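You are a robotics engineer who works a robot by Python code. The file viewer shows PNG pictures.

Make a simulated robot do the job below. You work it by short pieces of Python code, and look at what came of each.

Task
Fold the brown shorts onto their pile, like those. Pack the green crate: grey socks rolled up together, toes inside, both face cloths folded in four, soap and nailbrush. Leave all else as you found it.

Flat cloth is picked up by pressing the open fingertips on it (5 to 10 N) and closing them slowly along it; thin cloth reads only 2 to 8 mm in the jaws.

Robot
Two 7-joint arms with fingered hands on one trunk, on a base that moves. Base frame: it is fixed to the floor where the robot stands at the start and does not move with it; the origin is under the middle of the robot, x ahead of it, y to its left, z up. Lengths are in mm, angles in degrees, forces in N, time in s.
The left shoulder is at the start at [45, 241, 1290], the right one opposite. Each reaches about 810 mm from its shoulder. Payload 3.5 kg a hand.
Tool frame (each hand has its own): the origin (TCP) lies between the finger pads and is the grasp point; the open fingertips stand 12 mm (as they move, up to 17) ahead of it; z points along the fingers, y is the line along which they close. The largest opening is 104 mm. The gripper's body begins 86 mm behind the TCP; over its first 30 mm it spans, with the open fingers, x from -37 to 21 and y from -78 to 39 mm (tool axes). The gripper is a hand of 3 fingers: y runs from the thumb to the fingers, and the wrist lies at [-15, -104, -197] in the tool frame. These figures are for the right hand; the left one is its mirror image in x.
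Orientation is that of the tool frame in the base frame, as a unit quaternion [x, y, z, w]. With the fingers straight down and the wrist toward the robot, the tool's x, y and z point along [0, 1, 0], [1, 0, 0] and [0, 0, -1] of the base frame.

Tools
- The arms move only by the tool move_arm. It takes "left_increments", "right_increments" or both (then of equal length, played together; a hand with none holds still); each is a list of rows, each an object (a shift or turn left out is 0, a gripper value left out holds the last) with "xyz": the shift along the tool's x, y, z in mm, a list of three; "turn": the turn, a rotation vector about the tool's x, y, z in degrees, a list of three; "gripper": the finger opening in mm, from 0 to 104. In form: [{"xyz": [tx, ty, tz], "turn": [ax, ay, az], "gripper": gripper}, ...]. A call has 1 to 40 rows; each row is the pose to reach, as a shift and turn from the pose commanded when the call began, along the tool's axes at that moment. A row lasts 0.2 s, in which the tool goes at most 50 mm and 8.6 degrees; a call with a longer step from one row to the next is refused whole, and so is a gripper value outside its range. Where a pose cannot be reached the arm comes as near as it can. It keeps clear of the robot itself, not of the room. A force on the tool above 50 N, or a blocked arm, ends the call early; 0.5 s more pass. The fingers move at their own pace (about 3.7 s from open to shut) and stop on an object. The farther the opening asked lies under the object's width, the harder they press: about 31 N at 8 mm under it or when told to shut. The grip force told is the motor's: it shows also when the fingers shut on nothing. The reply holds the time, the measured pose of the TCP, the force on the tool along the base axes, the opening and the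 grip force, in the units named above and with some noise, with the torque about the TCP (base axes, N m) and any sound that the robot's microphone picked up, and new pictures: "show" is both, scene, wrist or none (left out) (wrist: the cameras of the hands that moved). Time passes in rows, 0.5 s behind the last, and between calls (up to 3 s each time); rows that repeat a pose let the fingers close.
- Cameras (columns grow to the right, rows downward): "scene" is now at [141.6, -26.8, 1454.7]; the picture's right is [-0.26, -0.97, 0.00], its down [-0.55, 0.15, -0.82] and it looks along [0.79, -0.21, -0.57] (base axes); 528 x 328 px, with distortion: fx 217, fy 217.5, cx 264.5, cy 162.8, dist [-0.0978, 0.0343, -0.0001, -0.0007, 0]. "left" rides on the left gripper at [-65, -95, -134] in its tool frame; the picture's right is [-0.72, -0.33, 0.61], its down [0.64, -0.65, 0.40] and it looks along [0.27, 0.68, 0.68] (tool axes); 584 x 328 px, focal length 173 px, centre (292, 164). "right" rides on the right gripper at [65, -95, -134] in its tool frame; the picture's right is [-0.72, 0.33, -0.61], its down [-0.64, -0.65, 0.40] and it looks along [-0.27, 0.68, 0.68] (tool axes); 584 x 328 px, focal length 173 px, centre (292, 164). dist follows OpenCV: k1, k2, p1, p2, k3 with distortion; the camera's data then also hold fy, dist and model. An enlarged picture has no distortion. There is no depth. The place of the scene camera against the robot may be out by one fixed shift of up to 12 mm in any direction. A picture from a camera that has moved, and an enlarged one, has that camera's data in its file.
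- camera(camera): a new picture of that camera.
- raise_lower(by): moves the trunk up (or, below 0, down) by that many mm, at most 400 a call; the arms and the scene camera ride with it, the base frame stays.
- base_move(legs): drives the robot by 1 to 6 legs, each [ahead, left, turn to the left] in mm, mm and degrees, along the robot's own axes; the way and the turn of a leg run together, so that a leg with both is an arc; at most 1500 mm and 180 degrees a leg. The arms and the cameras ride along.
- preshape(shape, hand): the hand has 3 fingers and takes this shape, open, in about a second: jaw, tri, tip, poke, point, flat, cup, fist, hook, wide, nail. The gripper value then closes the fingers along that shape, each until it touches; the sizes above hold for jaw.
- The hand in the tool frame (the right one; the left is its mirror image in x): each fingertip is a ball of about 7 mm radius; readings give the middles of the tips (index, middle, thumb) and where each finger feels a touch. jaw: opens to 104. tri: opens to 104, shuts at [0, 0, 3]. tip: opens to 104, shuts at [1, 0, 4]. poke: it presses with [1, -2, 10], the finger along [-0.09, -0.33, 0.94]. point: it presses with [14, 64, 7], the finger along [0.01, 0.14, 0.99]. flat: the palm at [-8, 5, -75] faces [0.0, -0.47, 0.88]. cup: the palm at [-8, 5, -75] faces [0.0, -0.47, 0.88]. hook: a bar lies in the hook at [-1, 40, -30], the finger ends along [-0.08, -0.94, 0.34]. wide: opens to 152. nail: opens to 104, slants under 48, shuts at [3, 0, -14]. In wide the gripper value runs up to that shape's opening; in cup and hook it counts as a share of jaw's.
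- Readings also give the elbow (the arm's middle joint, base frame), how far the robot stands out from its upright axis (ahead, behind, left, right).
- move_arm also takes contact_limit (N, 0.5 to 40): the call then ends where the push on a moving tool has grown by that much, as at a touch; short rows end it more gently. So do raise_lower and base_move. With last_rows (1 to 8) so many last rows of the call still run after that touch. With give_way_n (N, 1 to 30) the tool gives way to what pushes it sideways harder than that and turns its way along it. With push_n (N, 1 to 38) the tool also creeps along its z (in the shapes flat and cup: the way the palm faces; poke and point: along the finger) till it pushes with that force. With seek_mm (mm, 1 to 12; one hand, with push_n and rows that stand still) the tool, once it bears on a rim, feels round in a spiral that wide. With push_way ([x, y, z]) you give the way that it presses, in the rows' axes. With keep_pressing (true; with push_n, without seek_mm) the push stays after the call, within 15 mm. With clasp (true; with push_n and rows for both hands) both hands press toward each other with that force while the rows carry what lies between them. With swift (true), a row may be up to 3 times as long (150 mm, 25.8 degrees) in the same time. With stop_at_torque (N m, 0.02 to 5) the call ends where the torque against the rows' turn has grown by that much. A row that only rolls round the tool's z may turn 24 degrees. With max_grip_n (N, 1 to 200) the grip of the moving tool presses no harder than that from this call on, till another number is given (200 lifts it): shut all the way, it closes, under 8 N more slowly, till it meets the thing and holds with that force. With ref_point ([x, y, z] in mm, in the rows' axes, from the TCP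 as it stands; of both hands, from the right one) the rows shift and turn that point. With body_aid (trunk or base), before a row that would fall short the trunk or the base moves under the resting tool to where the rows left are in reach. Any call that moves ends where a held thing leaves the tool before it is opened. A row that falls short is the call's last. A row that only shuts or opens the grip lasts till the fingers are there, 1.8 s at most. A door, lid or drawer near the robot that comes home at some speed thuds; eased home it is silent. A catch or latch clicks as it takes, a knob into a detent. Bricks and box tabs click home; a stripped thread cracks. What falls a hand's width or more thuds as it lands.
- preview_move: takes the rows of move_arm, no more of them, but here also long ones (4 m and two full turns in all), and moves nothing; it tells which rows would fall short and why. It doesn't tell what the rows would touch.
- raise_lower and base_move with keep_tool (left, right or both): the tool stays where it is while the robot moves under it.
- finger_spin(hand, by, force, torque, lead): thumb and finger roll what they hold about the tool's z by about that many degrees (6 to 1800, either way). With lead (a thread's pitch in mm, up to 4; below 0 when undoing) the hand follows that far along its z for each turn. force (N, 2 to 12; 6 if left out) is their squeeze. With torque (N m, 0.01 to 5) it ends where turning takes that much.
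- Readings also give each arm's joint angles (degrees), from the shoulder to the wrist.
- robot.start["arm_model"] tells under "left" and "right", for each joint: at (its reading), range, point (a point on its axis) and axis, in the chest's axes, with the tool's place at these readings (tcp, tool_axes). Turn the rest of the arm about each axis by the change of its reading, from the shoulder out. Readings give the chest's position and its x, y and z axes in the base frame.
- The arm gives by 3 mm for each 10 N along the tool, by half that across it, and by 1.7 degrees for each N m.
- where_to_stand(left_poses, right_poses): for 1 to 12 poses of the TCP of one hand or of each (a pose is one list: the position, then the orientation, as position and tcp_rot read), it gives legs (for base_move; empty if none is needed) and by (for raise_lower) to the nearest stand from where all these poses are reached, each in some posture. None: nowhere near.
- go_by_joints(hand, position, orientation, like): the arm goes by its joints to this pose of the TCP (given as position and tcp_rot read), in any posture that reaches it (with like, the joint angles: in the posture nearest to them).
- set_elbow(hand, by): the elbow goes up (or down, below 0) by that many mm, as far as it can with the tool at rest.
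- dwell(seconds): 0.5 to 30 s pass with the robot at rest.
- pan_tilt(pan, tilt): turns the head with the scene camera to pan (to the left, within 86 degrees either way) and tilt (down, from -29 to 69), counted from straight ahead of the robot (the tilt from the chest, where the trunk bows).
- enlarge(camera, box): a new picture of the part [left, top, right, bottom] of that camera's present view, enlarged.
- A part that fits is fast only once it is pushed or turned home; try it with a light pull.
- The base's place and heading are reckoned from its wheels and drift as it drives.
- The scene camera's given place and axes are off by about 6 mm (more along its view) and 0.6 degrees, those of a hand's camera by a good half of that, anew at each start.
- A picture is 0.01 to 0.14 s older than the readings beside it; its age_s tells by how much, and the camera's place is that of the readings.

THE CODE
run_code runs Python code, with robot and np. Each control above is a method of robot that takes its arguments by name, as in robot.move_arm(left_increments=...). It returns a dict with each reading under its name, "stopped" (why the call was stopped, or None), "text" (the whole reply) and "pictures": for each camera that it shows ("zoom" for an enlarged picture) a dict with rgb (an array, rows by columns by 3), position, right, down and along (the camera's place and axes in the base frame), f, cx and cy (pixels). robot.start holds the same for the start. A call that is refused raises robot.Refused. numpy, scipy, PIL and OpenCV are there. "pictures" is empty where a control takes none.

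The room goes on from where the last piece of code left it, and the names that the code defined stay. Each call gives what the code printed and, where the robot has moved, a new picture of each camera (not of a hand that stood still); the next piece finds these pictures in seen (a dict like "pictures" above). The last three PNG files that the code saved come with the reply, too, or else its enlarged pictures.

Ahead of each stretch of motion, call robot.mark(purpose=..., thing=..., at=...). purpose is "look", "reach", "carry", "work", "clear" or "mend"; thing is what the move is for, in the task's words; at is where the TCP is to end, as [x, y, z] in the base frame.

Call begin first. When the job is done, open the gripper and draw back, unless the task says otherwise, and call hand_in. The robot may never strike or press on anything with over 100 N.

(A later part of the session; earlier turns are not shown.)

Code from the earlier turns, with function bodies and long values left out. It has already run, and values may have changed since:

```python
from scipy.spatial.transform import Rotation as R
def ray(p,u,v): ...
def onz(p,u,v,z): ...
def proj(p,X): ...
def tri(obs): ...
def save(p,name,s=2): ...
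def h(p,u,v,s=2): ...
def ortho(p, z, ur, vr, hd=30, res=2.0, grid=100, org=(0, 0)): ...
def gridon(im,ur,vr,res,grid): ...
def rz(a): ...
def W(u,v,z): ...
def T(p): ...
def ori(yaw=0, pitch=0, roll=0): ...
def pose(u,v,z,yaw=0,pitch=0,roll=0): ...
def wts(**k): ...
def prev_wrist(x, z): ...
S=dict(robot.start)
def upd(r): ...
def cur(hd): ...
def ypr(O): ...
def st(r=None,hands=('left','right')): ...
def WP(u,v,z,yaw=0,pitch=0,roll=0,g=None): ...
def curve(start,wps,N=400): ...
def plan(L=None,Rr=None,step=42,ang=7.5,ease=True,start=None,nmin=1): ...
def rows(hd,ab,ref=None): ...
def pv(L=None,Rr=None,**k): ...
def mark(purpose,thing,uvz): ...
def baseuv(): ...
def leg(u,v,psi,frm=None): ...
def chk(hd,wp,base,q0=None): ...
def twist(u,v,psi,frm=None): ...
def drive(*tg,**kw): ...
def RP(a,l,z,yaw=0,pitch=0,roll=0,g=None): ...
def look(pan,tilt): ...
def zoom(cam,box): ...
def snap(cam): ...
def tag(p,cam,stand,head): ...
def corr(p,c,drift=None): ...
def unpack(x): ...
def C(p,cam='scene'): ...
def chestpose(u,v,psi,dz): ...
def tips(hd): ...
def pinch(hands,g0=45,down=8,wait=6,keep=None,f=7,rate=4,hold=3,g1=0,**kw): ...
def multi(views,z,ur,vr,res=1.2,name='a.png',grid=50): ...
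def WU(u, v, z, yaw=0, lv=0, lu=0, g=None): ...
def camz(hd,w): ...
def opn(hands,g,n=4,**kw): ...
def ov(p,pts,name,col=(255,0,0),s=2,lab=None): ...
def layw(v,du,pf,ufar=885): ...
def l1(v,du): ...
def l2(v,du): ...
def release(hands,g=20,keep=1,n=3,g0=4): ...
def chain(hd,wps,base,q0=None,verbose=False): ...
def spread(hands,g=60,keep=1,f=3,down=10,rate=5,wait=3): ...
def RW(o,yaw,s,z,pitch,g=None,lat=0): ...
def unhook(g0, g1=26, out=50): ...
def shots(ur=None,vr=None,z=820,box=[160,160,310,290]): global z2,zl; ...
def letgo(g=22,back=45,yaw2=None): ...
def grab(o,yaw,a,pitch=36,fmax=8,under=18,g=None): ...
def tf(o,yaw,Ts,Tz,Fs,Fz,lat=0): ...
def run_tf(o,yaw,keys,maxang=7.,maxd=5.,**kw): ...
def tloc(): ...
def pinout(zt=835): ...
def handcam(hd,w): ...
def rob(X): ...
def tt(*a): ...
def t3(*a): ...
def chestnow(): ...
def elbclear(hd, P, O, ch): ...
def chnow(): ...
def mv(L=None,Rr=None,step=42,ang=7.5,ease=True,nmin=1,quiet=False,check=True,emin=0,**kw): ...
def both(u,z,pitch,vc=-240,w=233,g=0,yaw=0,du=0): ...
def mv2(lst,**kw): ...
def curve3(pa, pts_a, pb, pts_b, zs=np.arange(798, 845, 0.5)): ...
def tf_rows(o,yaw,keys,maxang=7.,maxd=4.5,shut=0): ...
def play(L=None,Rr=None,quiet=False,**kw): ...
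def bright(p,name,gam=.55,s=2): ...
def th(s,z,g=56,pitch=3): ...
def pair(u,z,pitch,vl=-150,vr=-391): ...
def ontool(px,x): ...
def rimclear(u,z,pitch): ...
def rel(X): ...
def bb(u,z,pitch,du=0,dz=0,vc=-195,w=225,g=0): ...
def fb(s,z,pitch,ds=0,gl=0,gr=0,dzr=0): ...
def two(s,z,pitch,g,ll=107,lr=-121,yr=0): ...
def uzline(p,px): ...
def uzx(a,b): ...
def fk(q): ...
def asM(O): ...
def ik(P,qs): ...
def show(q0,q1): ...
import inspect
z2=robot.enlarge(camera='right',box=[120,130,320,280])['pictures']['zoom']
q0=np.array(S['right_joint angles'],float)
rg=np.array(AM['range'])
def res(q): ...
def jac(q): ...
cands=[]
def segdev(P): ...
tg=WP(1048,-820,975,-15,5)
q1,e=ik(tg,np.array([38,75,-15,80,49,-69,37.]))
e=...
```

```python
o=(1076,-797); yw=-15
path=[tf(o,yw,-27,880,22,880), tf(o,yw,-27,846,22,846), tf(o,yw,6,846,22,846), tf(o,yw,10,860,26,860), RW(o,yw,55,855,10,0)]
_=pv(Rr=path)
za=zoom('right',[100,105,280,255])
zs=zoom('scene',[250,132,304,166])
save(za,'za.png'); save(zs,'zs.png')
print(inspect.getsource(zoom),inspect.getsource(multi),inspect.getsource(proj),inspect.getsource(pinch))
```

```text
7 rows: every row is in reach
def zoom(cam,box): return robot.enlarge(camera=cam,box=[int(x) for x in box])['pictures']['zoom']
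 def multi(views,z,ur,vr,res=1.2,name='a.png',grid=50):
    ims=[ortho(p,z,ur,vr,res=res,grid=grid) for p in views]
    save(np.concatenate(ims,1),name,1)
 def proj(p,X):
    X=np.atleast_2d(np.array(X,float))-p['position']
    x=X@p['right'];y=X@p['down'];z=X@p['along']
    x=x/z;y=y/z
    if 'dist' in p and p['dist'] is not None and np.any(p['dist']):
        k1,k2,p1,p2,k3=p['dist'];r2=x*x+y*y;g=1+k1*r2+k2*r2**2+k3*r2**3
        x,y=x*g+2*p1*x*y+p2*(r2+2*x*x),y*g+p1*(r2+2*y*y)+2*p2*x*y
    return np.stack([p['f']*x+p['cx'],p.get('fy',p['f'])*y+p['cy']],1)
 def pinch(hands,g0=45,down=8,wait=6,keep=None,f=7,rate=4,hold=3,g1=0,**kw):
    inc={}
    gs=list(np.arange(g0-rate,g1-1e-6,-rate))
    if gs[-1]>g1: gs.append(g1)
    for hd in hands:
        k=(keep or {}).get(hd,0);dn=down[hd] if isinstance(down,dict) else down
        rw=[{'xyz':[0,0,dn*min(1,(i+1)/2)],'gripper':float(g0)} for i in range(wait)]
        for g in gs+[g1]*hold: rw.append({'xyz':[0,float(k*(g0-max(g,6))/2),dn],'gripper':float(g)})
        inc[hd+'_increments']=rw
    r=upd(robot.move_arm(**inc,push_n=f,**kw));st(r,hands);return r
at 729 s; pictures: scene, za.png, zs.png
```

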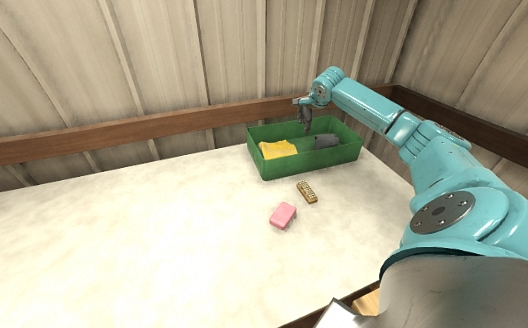

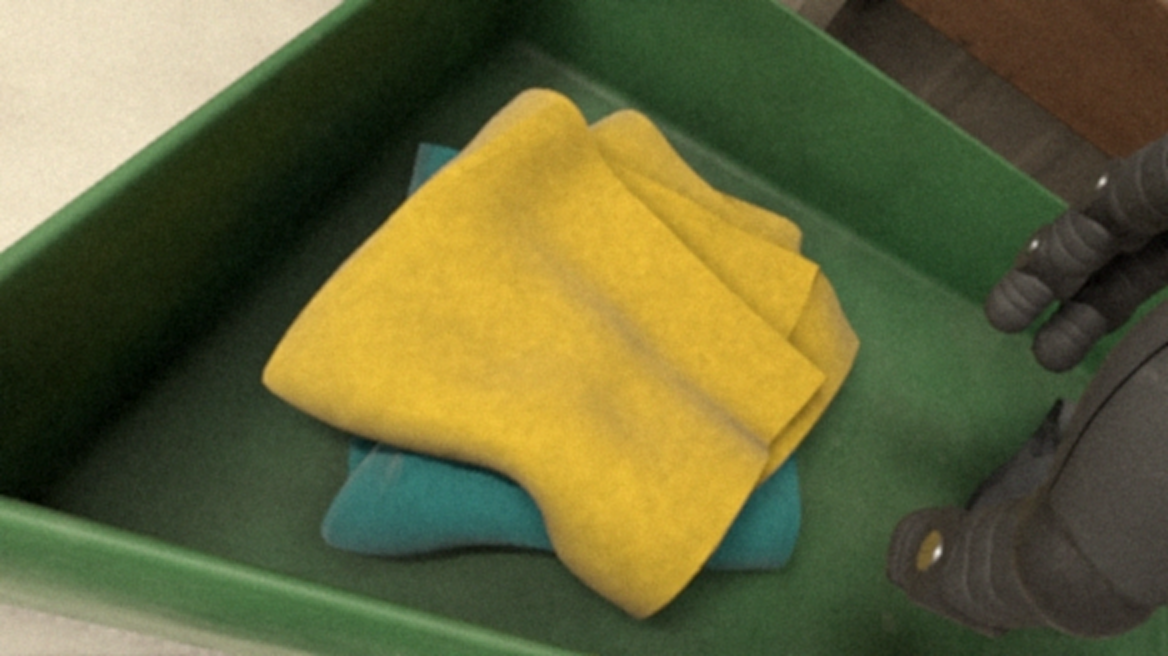

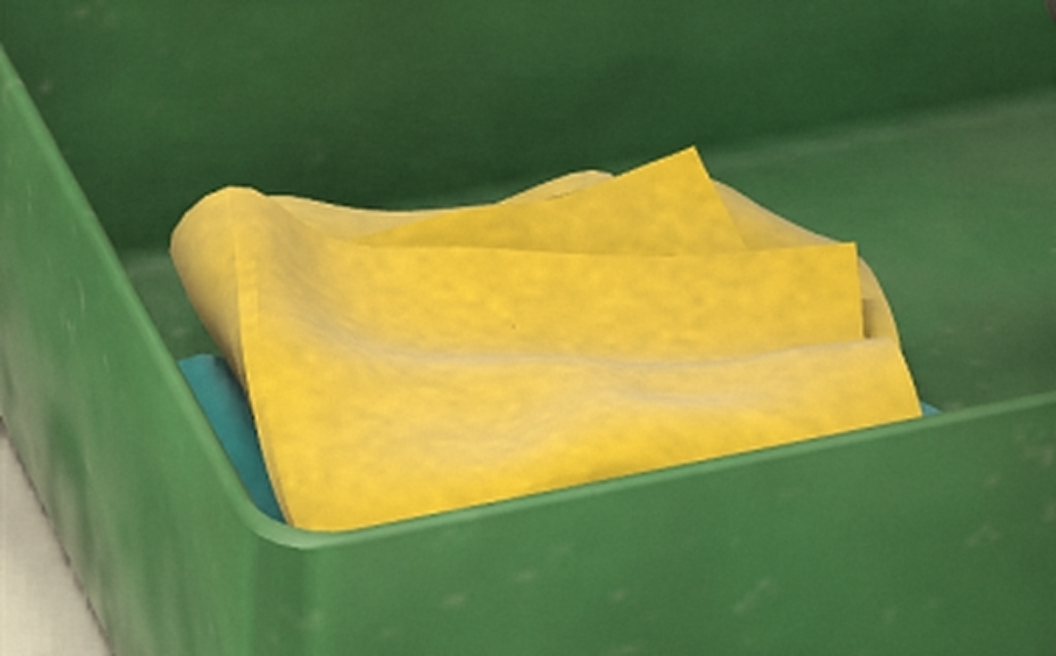

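```python
print('outer corner',t3(h(za,824,378),h(zs,856,243),h(z2,752,374)))
print('inner corner',t3(h(za,818,266),h(zs,695,147),h(z2,758,259)))
print('ridge end',t3(h(za,768,450),h(zs,895,338),h(z2,688,443)))
print('bottom corner',t3(h(za,859,343),h(z2,789,339)))
print('near right',t3(h(za,643,617),h(z2,548,600)))
print('near left',t3(h(za,263,380),h(z2,259,322)))
multi([za,z2],848,(980,1230),(-900,-650),res=0.45,name='a.png',grid=25)
```

```text
outer corner (array([1092.6, -812.4,  876.7]), [1.4, 3.2, 1.9])
inner corner (array([1130.4, -795.1,  881.3]), [0.2, 2.2, 2.1])
ridge end (array([1061.6, -802.9,  875.8]), [2.5, 5.5, 3.1])
bottom corner (array([1132.7, -832.8,  844.7]), [0.2, 0.2])
near right (array([1014.4, -788.9,  853.1]), [0.4, 0.4])
near left (array([1046. , -681.9,  846.1]), [0.1, 0.1])
at 729 s; pictures: a.png
```

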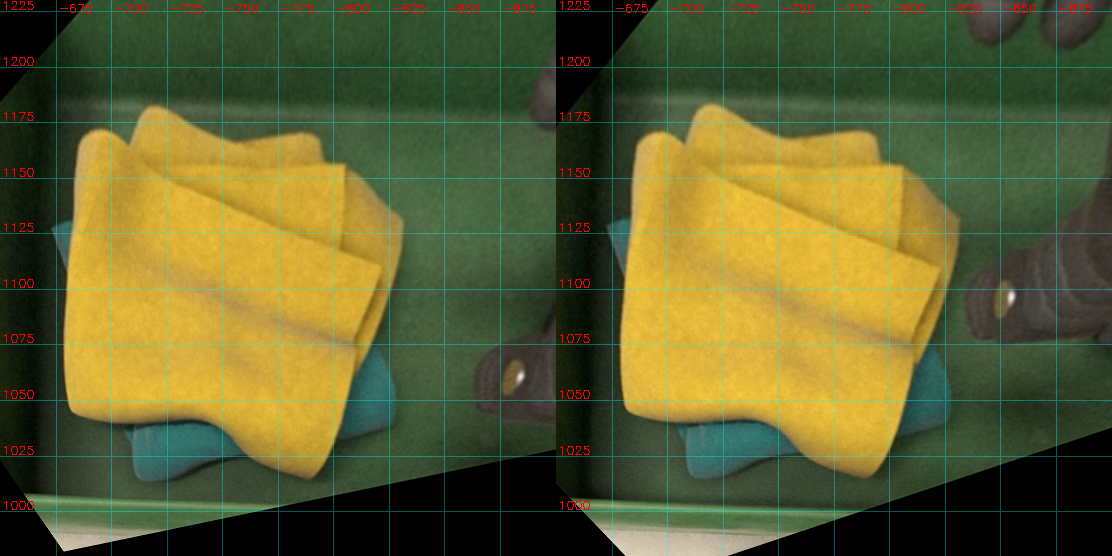

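```python
o=(1082,-787); yw=-17
mark('reach','yellow face cloth, top layer',(1080,-786,862))
r=mv(Rr=[tf(o,yw,-28,905,22,905),tf(o,yw,-28,864,22,864)],step=30,show='wrist')
print(tips('right')); print([l for l in r['text'].split('\n') if 'touch' in l or 'mean' in l])
zb=zoom('right',[150,100,350,260]); save(zb,'zb.png')
zs=zoom('scene',[250,122,314,166]); save(zs,'zs.png')
```

```text
R uvz [1079.5 -786.2  867.5] ypr [-17.  -0.   0.] F [-0.2  0.6  1. ] gap 36.1 grip 0.1 q [46, 57, -23, 63, 37, -64, 36] elb [ 700. -816. 1057.]
base uv [ 310.3 -464.9] psi 25.5 chest [ 355.1 -441.5 1181.3] t 730.4
  > right joints allow a turn about the tool's z of: [60.0, -50.0]
[[1105.2 -788.9  863.2]
 [1100.  -804.2  863. ]
 [1055.  -779.4  864. ]]
[]
at 730 s; pictures: scene, right, zb.png, zs.png
```

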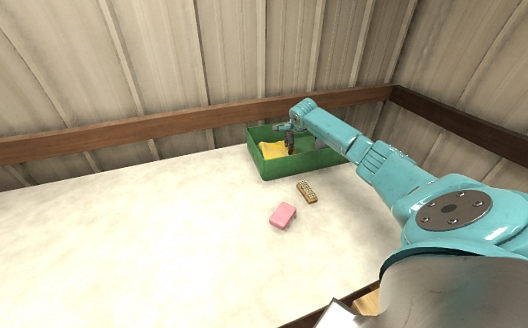

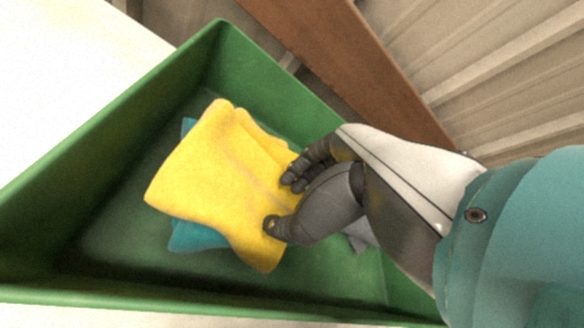

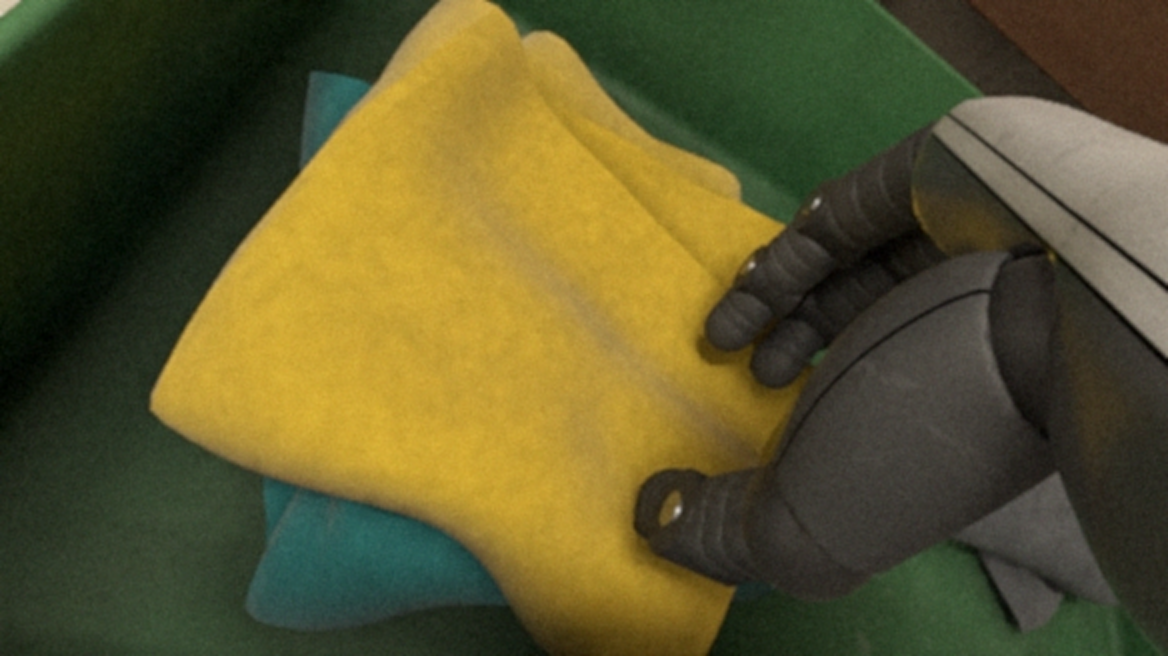

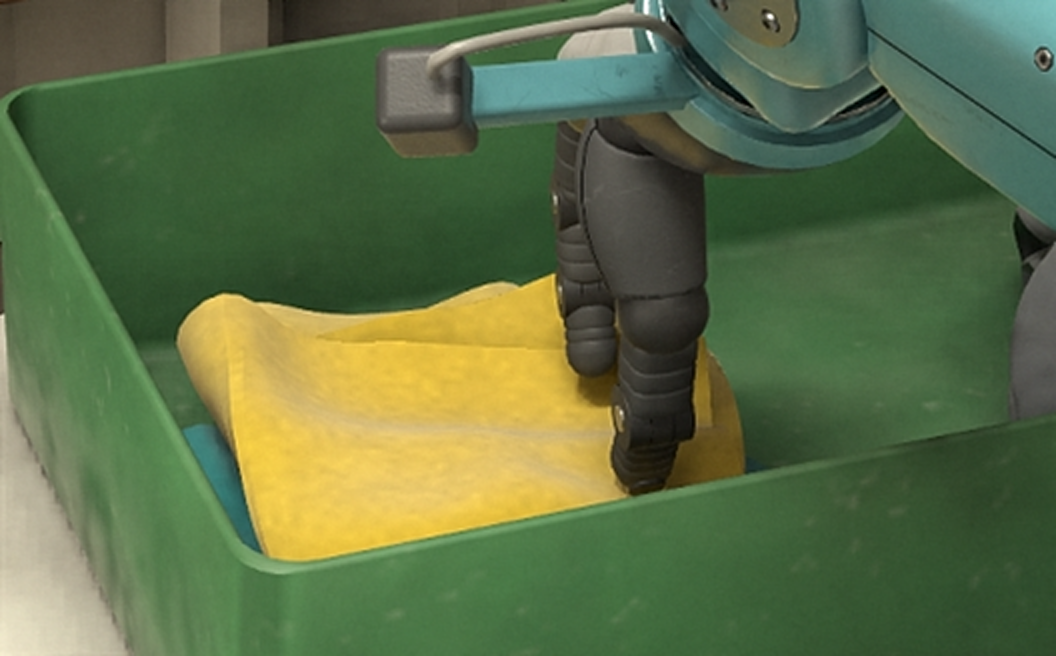

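```python
print(t3(h(za,263,380),h(zb,151,405)), t3(h(za,768,450),h(zb,762,462)))
f0=np.array(S['right_wrist_force'])
mark('reach','yellow face cloth, top layer',(1080,-786,846))
ab=[tf(o,yw,-28,z_,22,z_) for z_ in (858,852,847,843,843,843)]
r=play(Rr=ab,show='wrist')
print(tips('right')); print([l for l in r['text'].split('\n') if 'touch' in l or 'mean' in l], f0)
zc=zoom('right',[180,120,340,260]); save(zc,'zb.png')
zs=zoom('scene',[250,122,314,166]); save(zs,'zs.png')
```

```text
(array([1052.7, -678.2,  826.2]), [0.3, 0.3]) (array([1074.9, -809.2,  848.2]), [0.5, 0.5])
R uvz [1078.9 -786.7  847.8] ypr [-17.   0.  -0.] F [-0.3  0.2  2.5] gap 36.1 grip 0.1 q [45, 56, -23, 61, 37, -61, 36] elb [ 698. -813. 1050.]
base uv [ 310.3 -464.9] psi 25.5 chest [ 354.9 -441.5 1181.4] t 731.7
  > right joints allow a turn about the tool's z of: [60.0, -50.0]
[[1104.6 -789.1  843.6]
 [1099.5 -804.5  843.4]
 [1054.4 -780.   844.2]]
['left_mean force: [-0.29, 0.22, -0.73]', 'right_mean force: [-0.57, -0.18, 2.37]'] [-0.5  0.4  1. ]
at 732 s; pictures: scene, right, zb.png, zs.png
```

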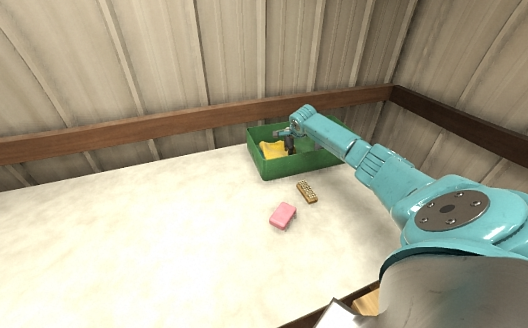

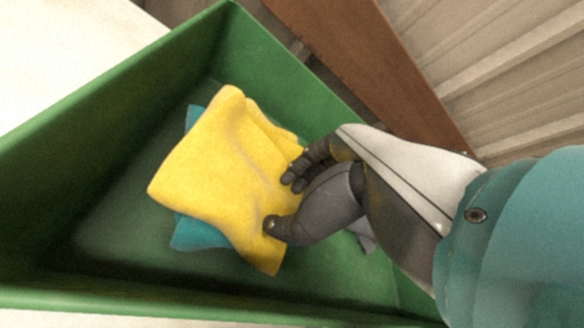

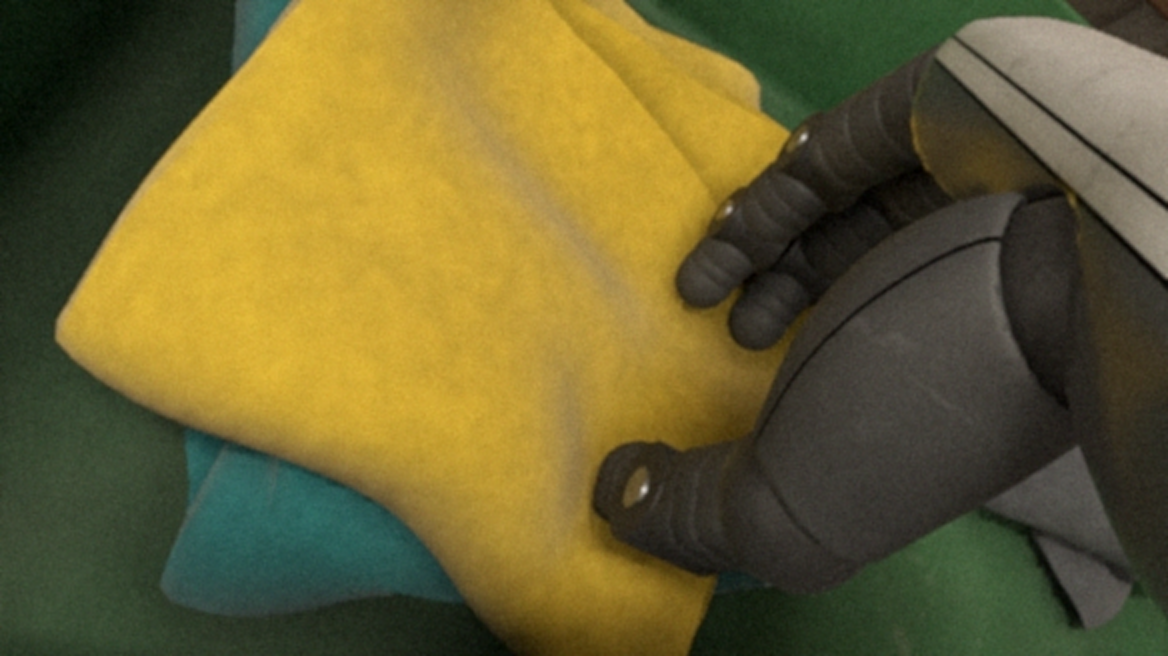

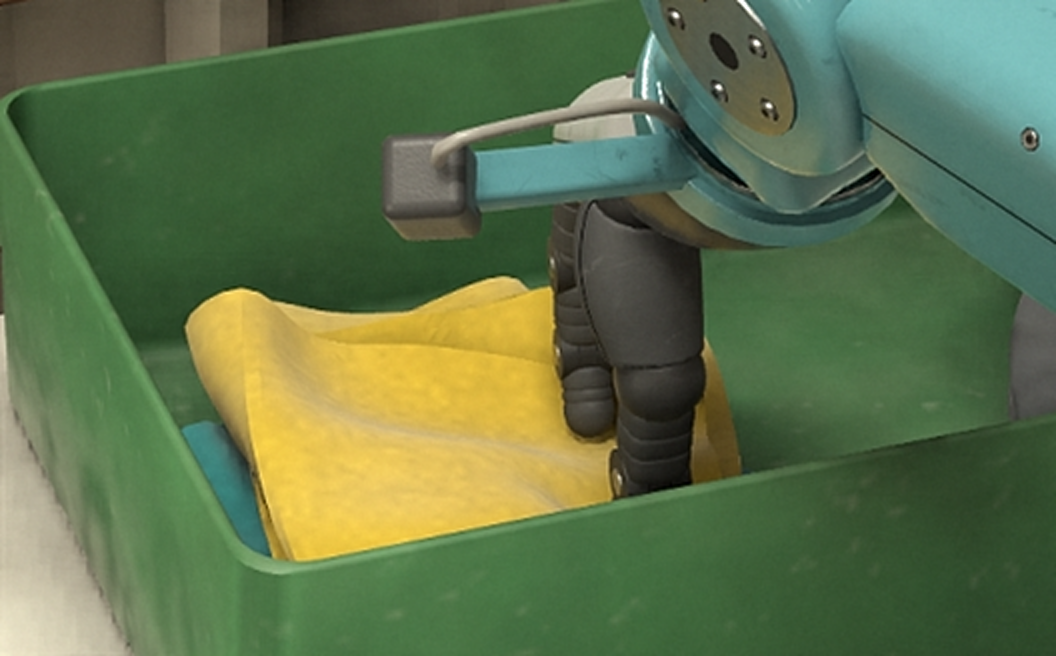

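```python
mark('work','yellow face cloth, top layer',(1092,-790,846))
ab=tf_rows(o,yw,[(-28,843,22,843),(1,842.5,22,842.5)],maxd=3.5,shut=4)
r=play(Rr=ab,show='wrist',max_grip_n=6)
print(tips('right')); print([l for l in r['text'].split('\n') if 'touch' in l or 'mean' in l], f0)
zc=zoom('right',[170,110,350,260]); save(zc,'zb.png')
zs=zoom('scene',[250,122,314,166]); save(zs,'zs.png')
```

```text
R uvz [1092.5 -789.6  846.1] ypr [-17.   0.  -0.] F [-1.7  0.6  3. ] gap 15.1 grip 6.4 q [50, 53, -24, 54, 36, -59, 32] elb [ 709. -797. 1052.]
base uv [ 310.3 -464.9] psi 25.5 chest [ 354.7 -441.4 1181.4] t 734.9
  > right joints allow a turn about the tool's z of: [50.0, -40.0]
[[1104.6 -787.2  842.6]
 [1102.7 -803.5  843.1]
 [1080.7 -786.1  844.5]]
['left_mean force: [-0.23, 0.21, -0.74]', 'right_mean force: [-1.87, -0.66, 3.08]'] [-0.5  0.4  1. ]
at 735 s; pictures: scene, right, zb.png, zs.png
```

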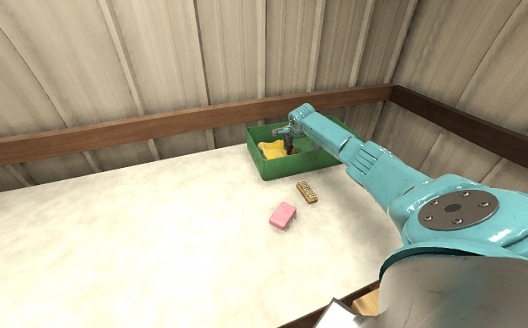

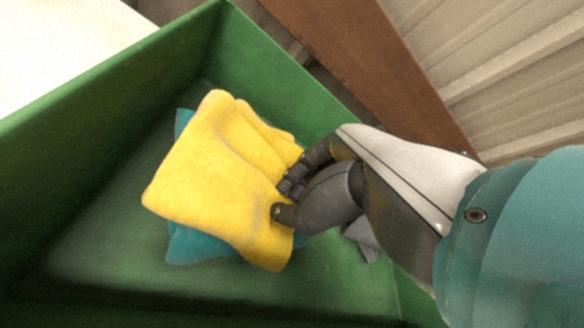

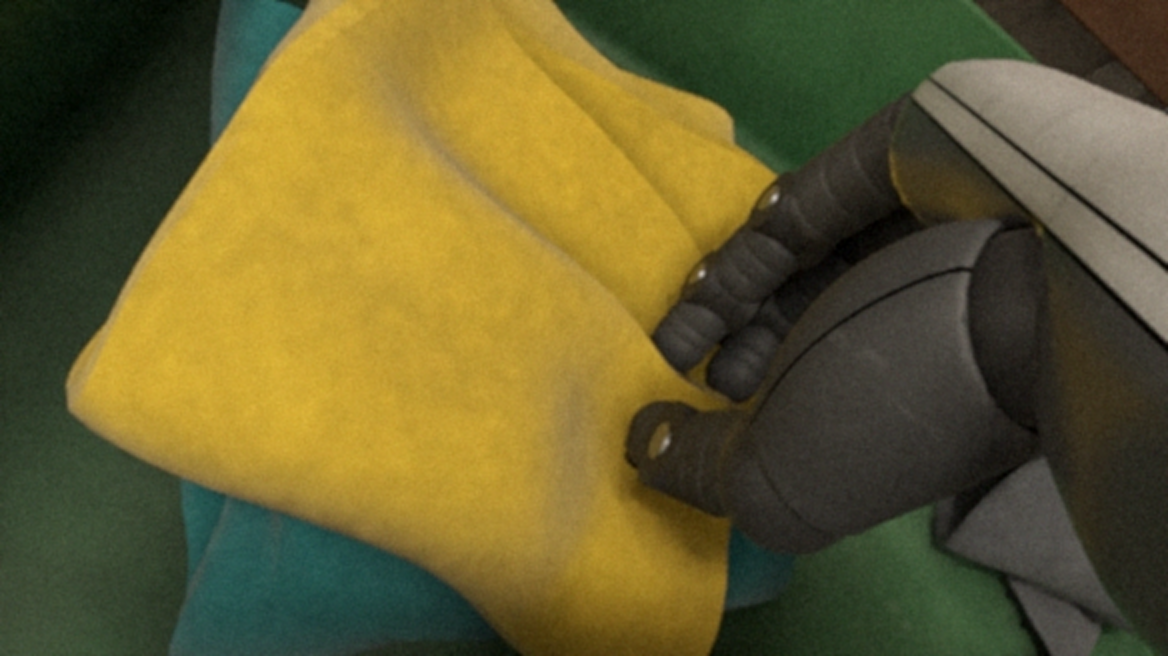

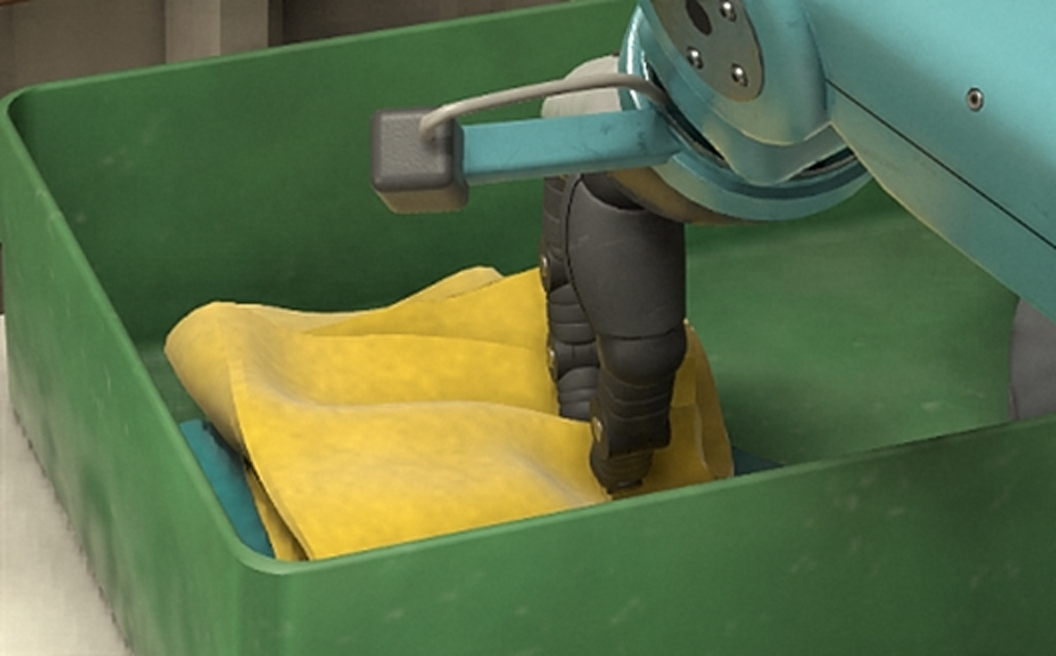

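```python
zc0=zoom('right',[130,70,350,290]); zs0=zs
mark('work','yellow face cloth, top layer',(1100,-792,858))
ab=[RW(o,yw,11.5,846,0,0),RW(o,yw,12,850,0.5,0),RW(o,yw,14,855,1.5,0),RW(o,yw,17,859,3,0),RW(o,yw,20,861,4,0)]
r=play(Rr=ab,show='wrist')
print(tips('right')); print([l for l in r['text'].split('\n') if 'touch' in l or 'mean' in l], f0)
zc=zoom('right',[130,70,350,290]); save(zc,'zb.png')
zs=zoom('scene',[250,122,314,166]); save(zs,'zs.png')
multi([za,zc0,zc],843,(980,1230),(-900,-650),res=0.55,name='a.png',grid=25)
```

```text
R uvz [1101.8 -793.6  859.5] ypr [-17.   4.  -0.] F [-0.8  0.9 -0.5] gap 13.0 grip 5.7 q [49, 54, -23, 56, 34, -57, 34] elb [ 708. -802. 1054.]
base uv [ 310.3 -464.9] psi 25.5 chest [ 355.2 -441.6 1181.3] t 736.4
  > right joints allow a turn about the tool's z of: [50.0, -40.0]
[[1113.2 -791.   857.3]
 [1112.  -808.3  857.4]
 [1092.5 -790.8  858.1]]
[] [-0.5  0.4  1. ]
at 737 s; pictures: scene, right, zb.png, zs.png, a.png
```

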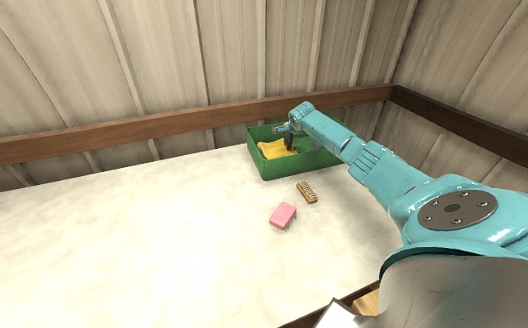

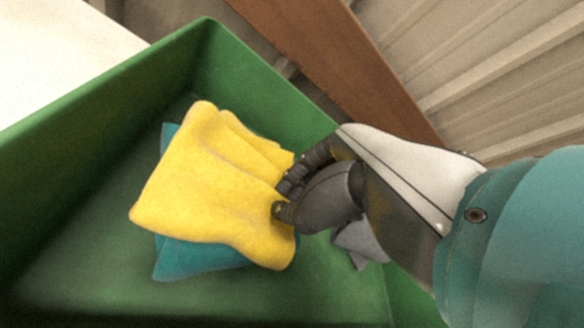

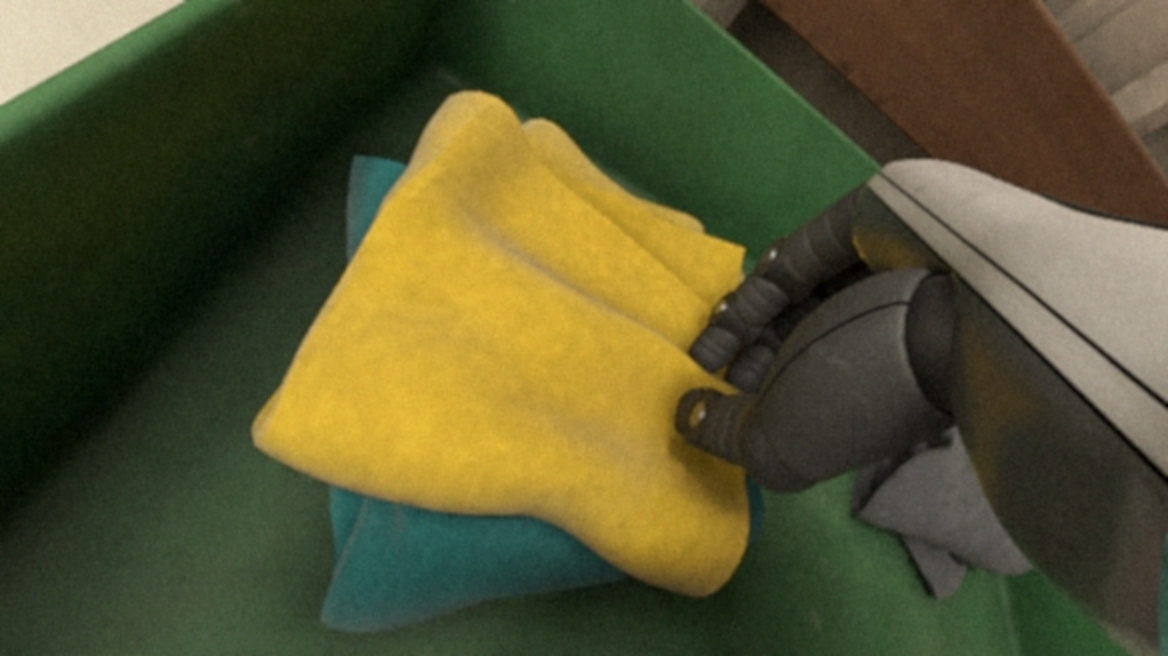

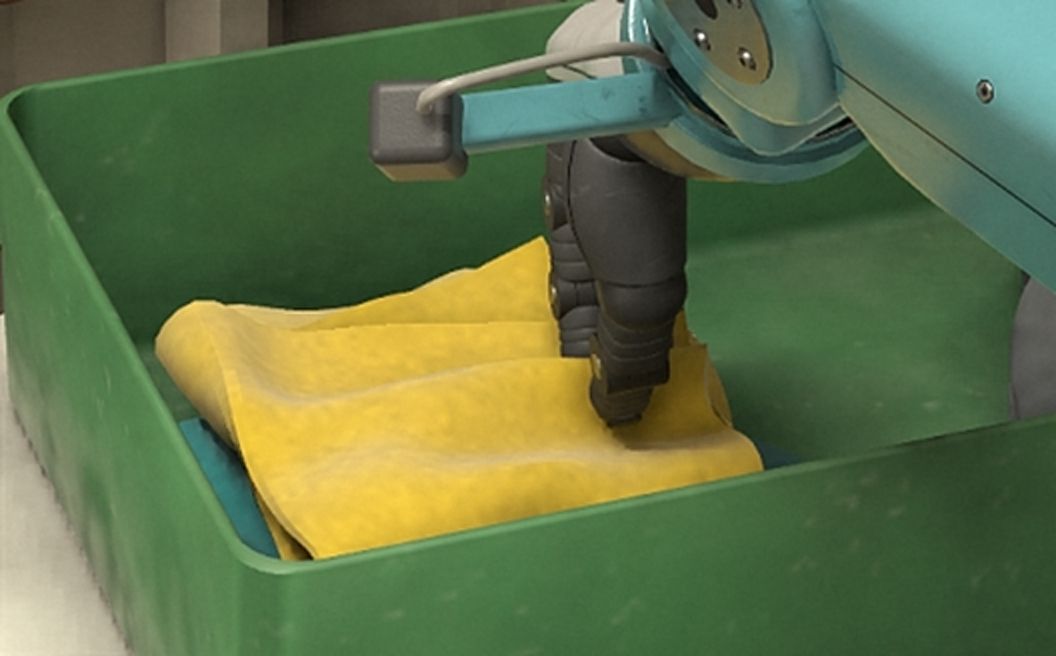

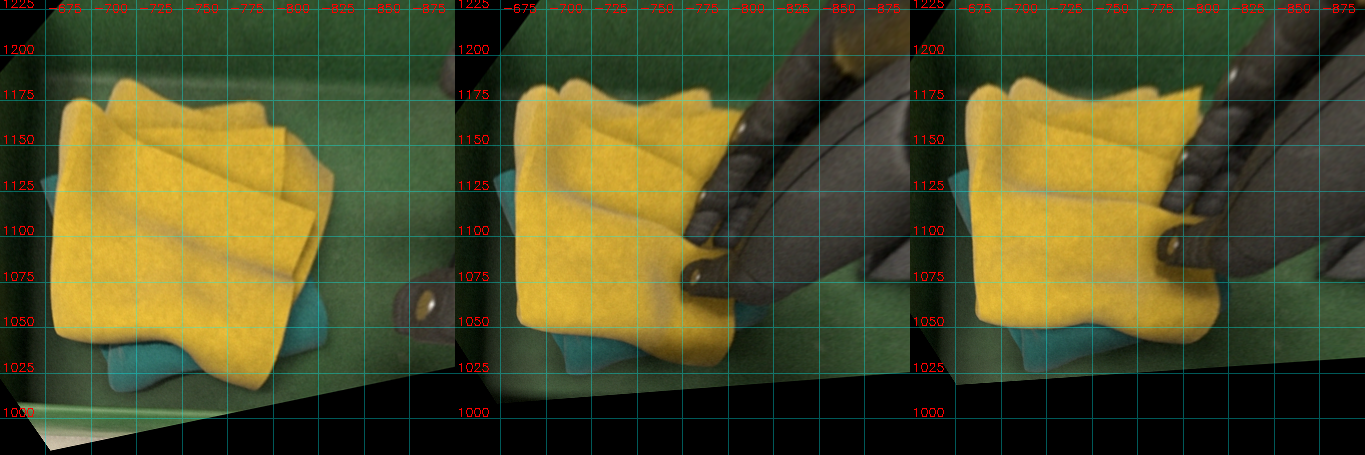

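```python
mark('work','yellow face cloth, top layer',(1116,-797,848))
ab=[RW(o,yw,22,857,3,0),RW(o,yw,23,852,1.5,0),RW(o,yw,23,848,0,0)]
ab+=tf_rows(o,yw,[(12,844.5,37,844.5),(12,844,62,843.5)],maxd=3.5)
ab+=[ab[-1]]
r=play(Rr=ab,show='wrist')
print(tips('right')); print([l for l in r['text'].split('\n') if 'touch' in l or 'mean' in l], f0)
zc=zoom('right',[130,70,350,290]); save(zc,'zb.png')
zs=zoom('scene',[250,122,314,166]); save(zs,'zs.png')
multi([za,zc],843,(980,1230),(-900,-650),res=0.45,name='a.png',grid=25)
```

```text
R uvz [1116.9 -797.   848.1] ypr [-17.  -0.   0.] F [-0.7  0.3  2.1] gap 32.5 grip 1.8 q [61, 48, -25, 37, 36, -54, 22] elb [ 735. -765. 1069.]
base uv [ 310.3 -464.9] psi 25.5 chest [ 355.  -441.5 1181.3] t 739.8
  > right joints allow a turn about the tool's z of: [30.0, -20.0]
[[1139.9 -797.8  843.5]
 [1135.9 -814.   844.8]
 [1097.6 -790.9  845.9]]
[] [-0.5  0.4  1. ]
at 740 s; pictures: scene, right, zb.png, zs.png, a.png
```

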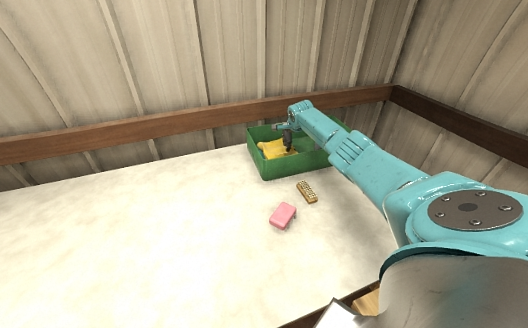

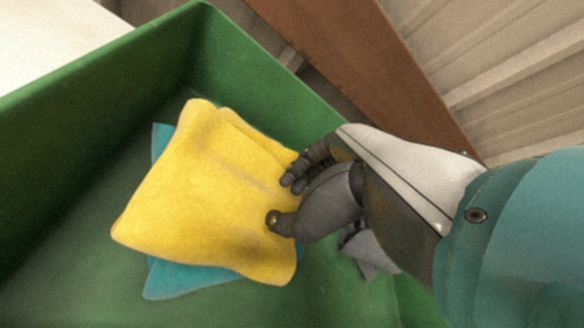

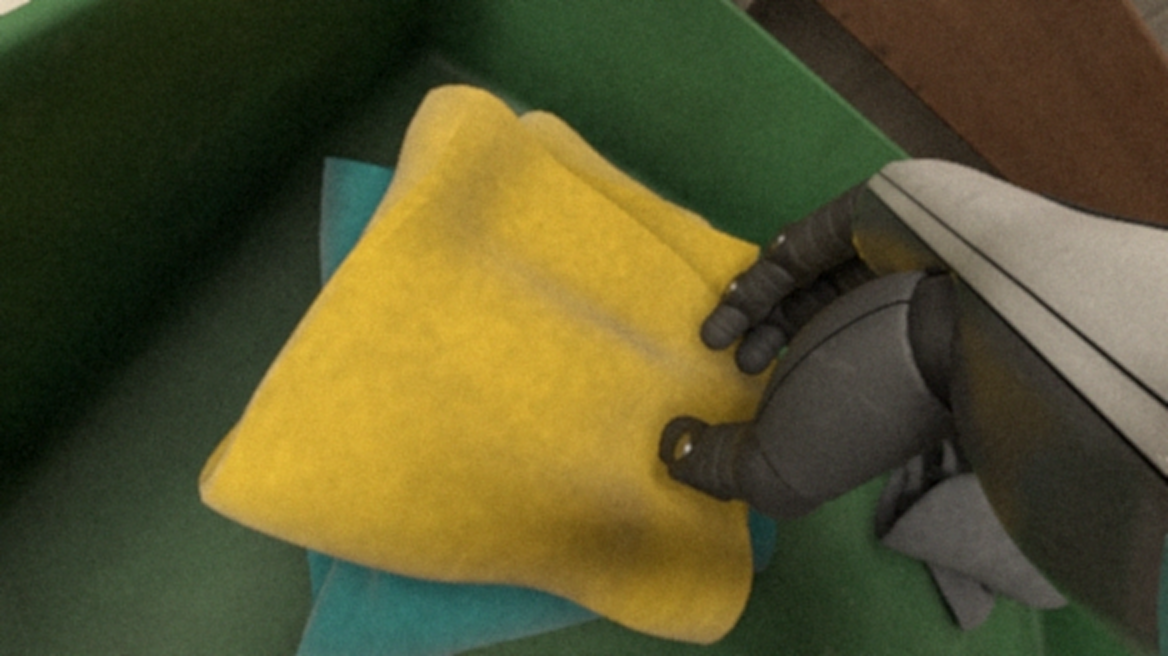

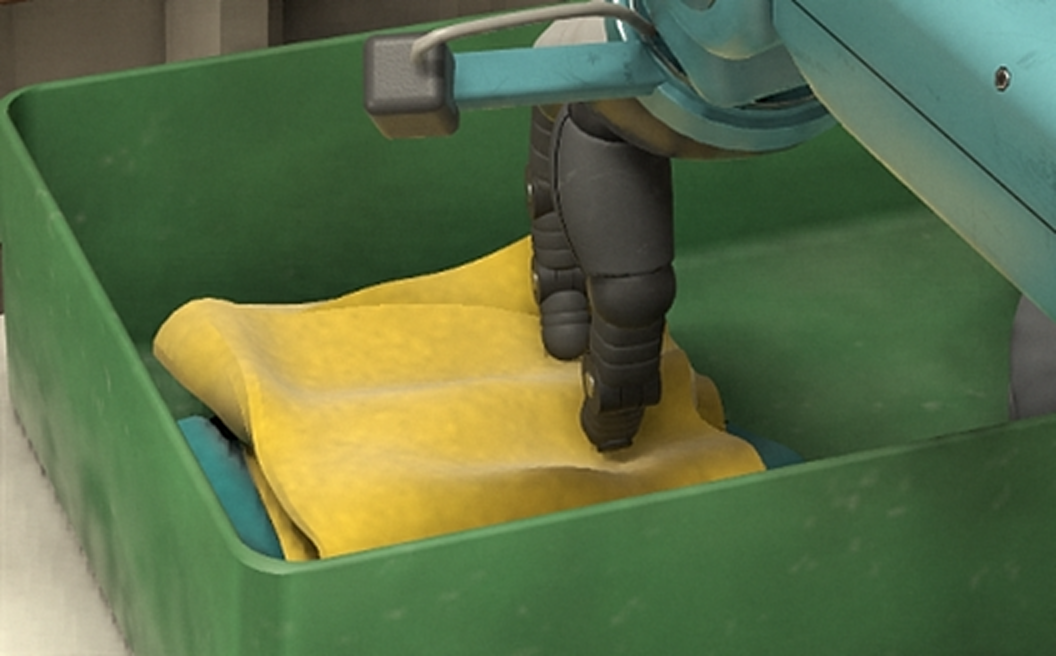

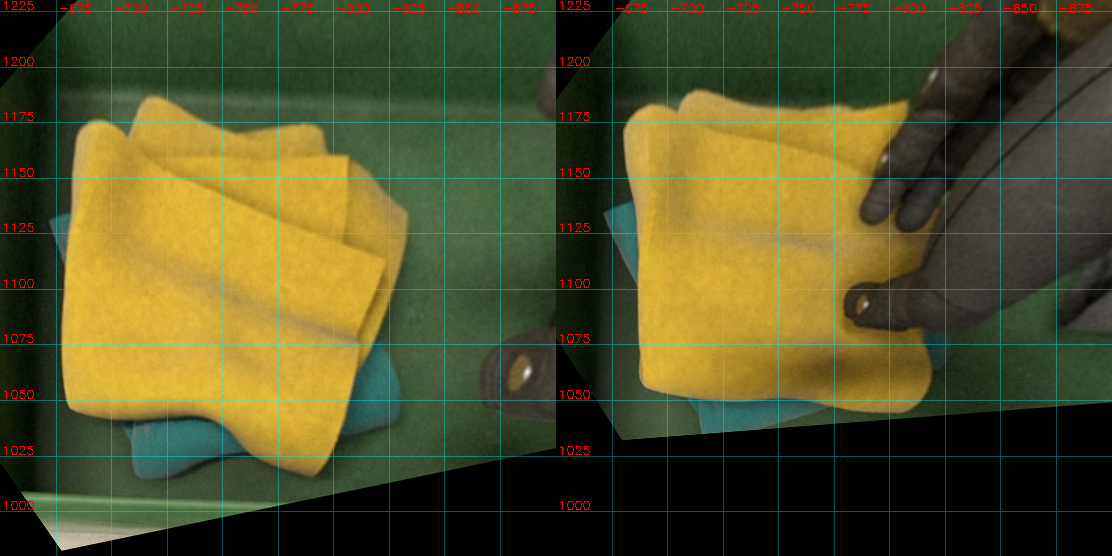

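```python
zso=zoom('scene',[256,196,308,236]); save(zso,'zso.png')
zbr=zoom('scene',[284,174,330,208]); save(zbr,'zbr.png')
zz=zoom('scene',[250,165,340,240])
multi([zz],828,(740,1000),(-830,-560),res=0.4,name='a.png',grid=25)
```

```text
at 740 s; pictures: zso.png, zbr.png, a.png
```

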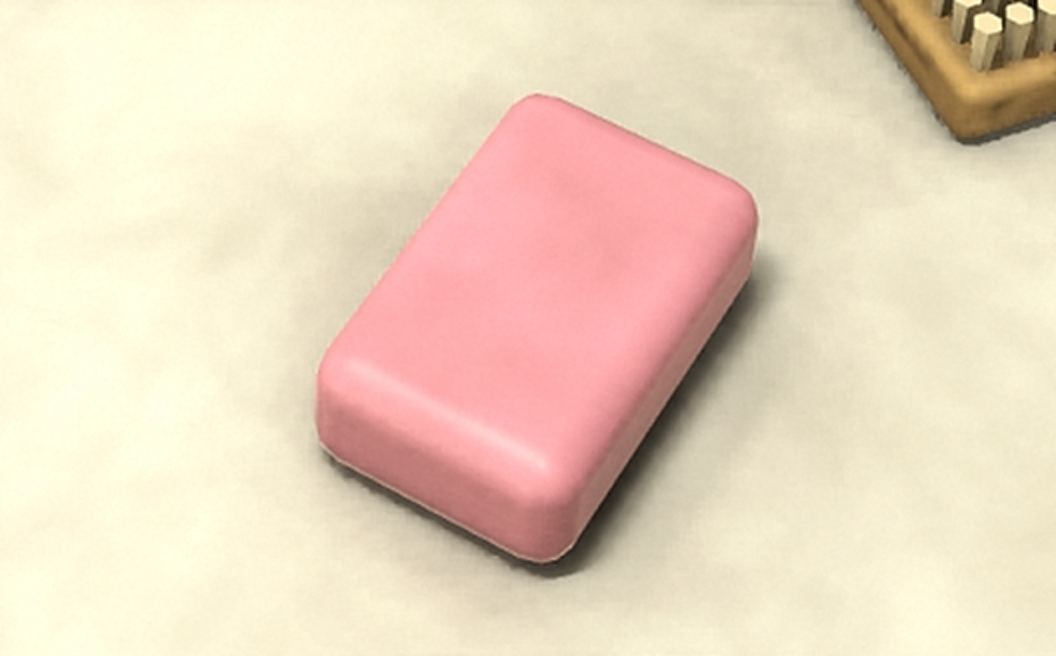

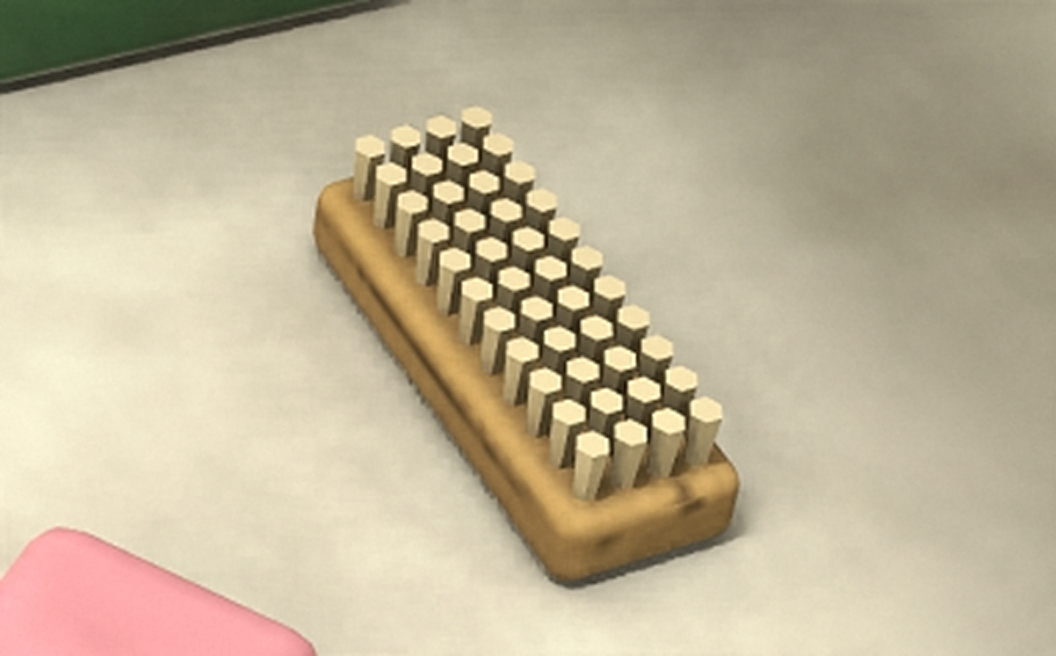

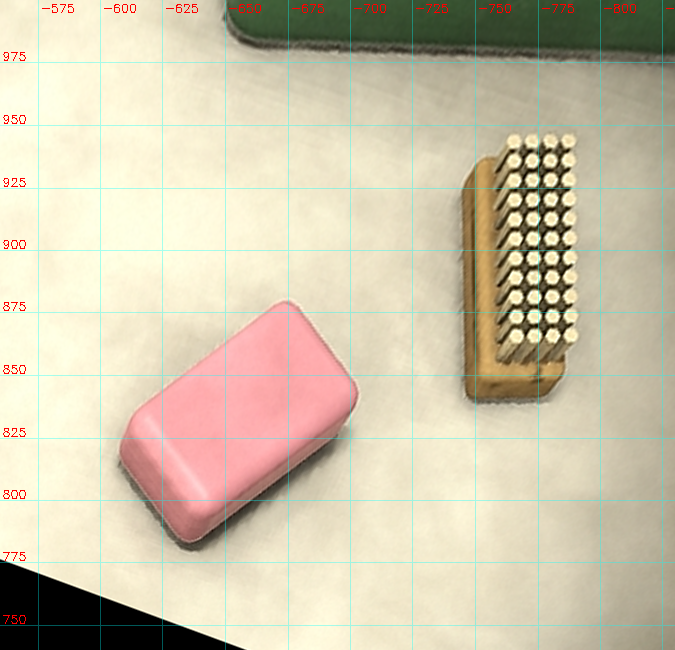

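```python
qn=np.array(S['right_joint angles'],float)
def test(*a):
    tg=WP(*a);q,e=ik(tg,np.array([45,65,-30,75,40,-55,40.]))
    p,O,pts=fk(q)
    print(a,q.round(),round(e,1),'elb',T(pts[3]).round(),'wrist',T(pts[5]).round())
for a in [(837,-657,817,38.5,0),(837,-657,817,-51.5,0),(905,-775,813,90,0),(905,-775,813,0,0),(1045,-950,821,-5,-3),(1045,-950,821,-12,0),(1052,-900,821,-3,-3),(1115,-882,816,0,5),(1115,-882,816,-8,5),(1130,-882,821,0,10),(1130,-882,821,0,0),(1042,-955,816,-8,-6)]:
    test(*a)
zk=zoom('scene',[270,116,366,176]); save(zk,'zk.png')
zr=zoom('right',[300,190,420,320]); save(zr,'zr.png')
```

```text
(837, -657, 817, 38.5, 0) [ 25.  93. -54. 120.  41. -24.  45.] 0.0 elb [ 625. -914. 1176.] wrist [ 765. -734. 1014.]
(837, -657, 817, -51.5, 0) [  18.   52.  -26.  122.   15. -114.  108.] 0.0 elb [ 629. -830.  988.] wrist [ 760. -585. 1014.]
(905, -775, 813, 90, 0) [ 20.  59.   4.  62.  92. -89. -90.] 0.0 elb [ 642. -857. 1032.] wrist [ 920. -879. 1010.]
(905, -775, 813, 0, 0) [ 28.  95. -58. 107.  34. -33.  80.] 0.0 elb [ 621. -916. 1184.] wrist [ 801. -790. 1010.]
(1045, -950, 821, -5, -3) [ 61.  57. -14.  12.  62. -48. -31.] 1.4 elb [ 721. -810. 1097.] wrist [ 948. -956. 1024.]
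(1045, -950, 821, -12, 0) [ 41.  63. -17.  35.  65. -45.  -5.] 0.0 elb [ 683. -844. 1072.] wrist [ 940. -943. 1018.]
(1052, -900, 821, -3, -3) [ 45.  61. -19.  37.  66. -50. -11.] 0.0 elb [ 692. -833. 1069.] wrist [ 957. -910. 1023.]
(1115, -882, 816, 0, 5) [ 64.  50. -14.  11.  62. -38. -34.] 12.0 elb [ 738. -774. 1088.] wrist [ 980. -889. 1005.]
(1115, -882, 816, -8, 5) [ 65.  49. -19.  12.  56. -36. -19.] 6.4 elb [ 741. -768. 1087.] wrist [ 985. -876. 1004.]
(1130, -882, 821, 0, 10) [ 63.  49. -11.  11.  65. -34. -39.] 13.2 elb [ 737. -774. 1085.] wrist [ 978. -888.  999.]
(1130, -882, 821, 0, 0) [ 67.  49. -18.  11.  57. -42. -28.] 28.9 elb [ 744. -769. 1097.] wrist [ 990. -878. 1022.]
(1042, -955, 816, -8, -6) [ 62.  57. -16.  11.  59. -49. -26.] 6.2 elb [ 723. -808. 1098.] wrist [ 950. -953. 1024.]
at 740 s; pictures: zk.png, zr.png
```

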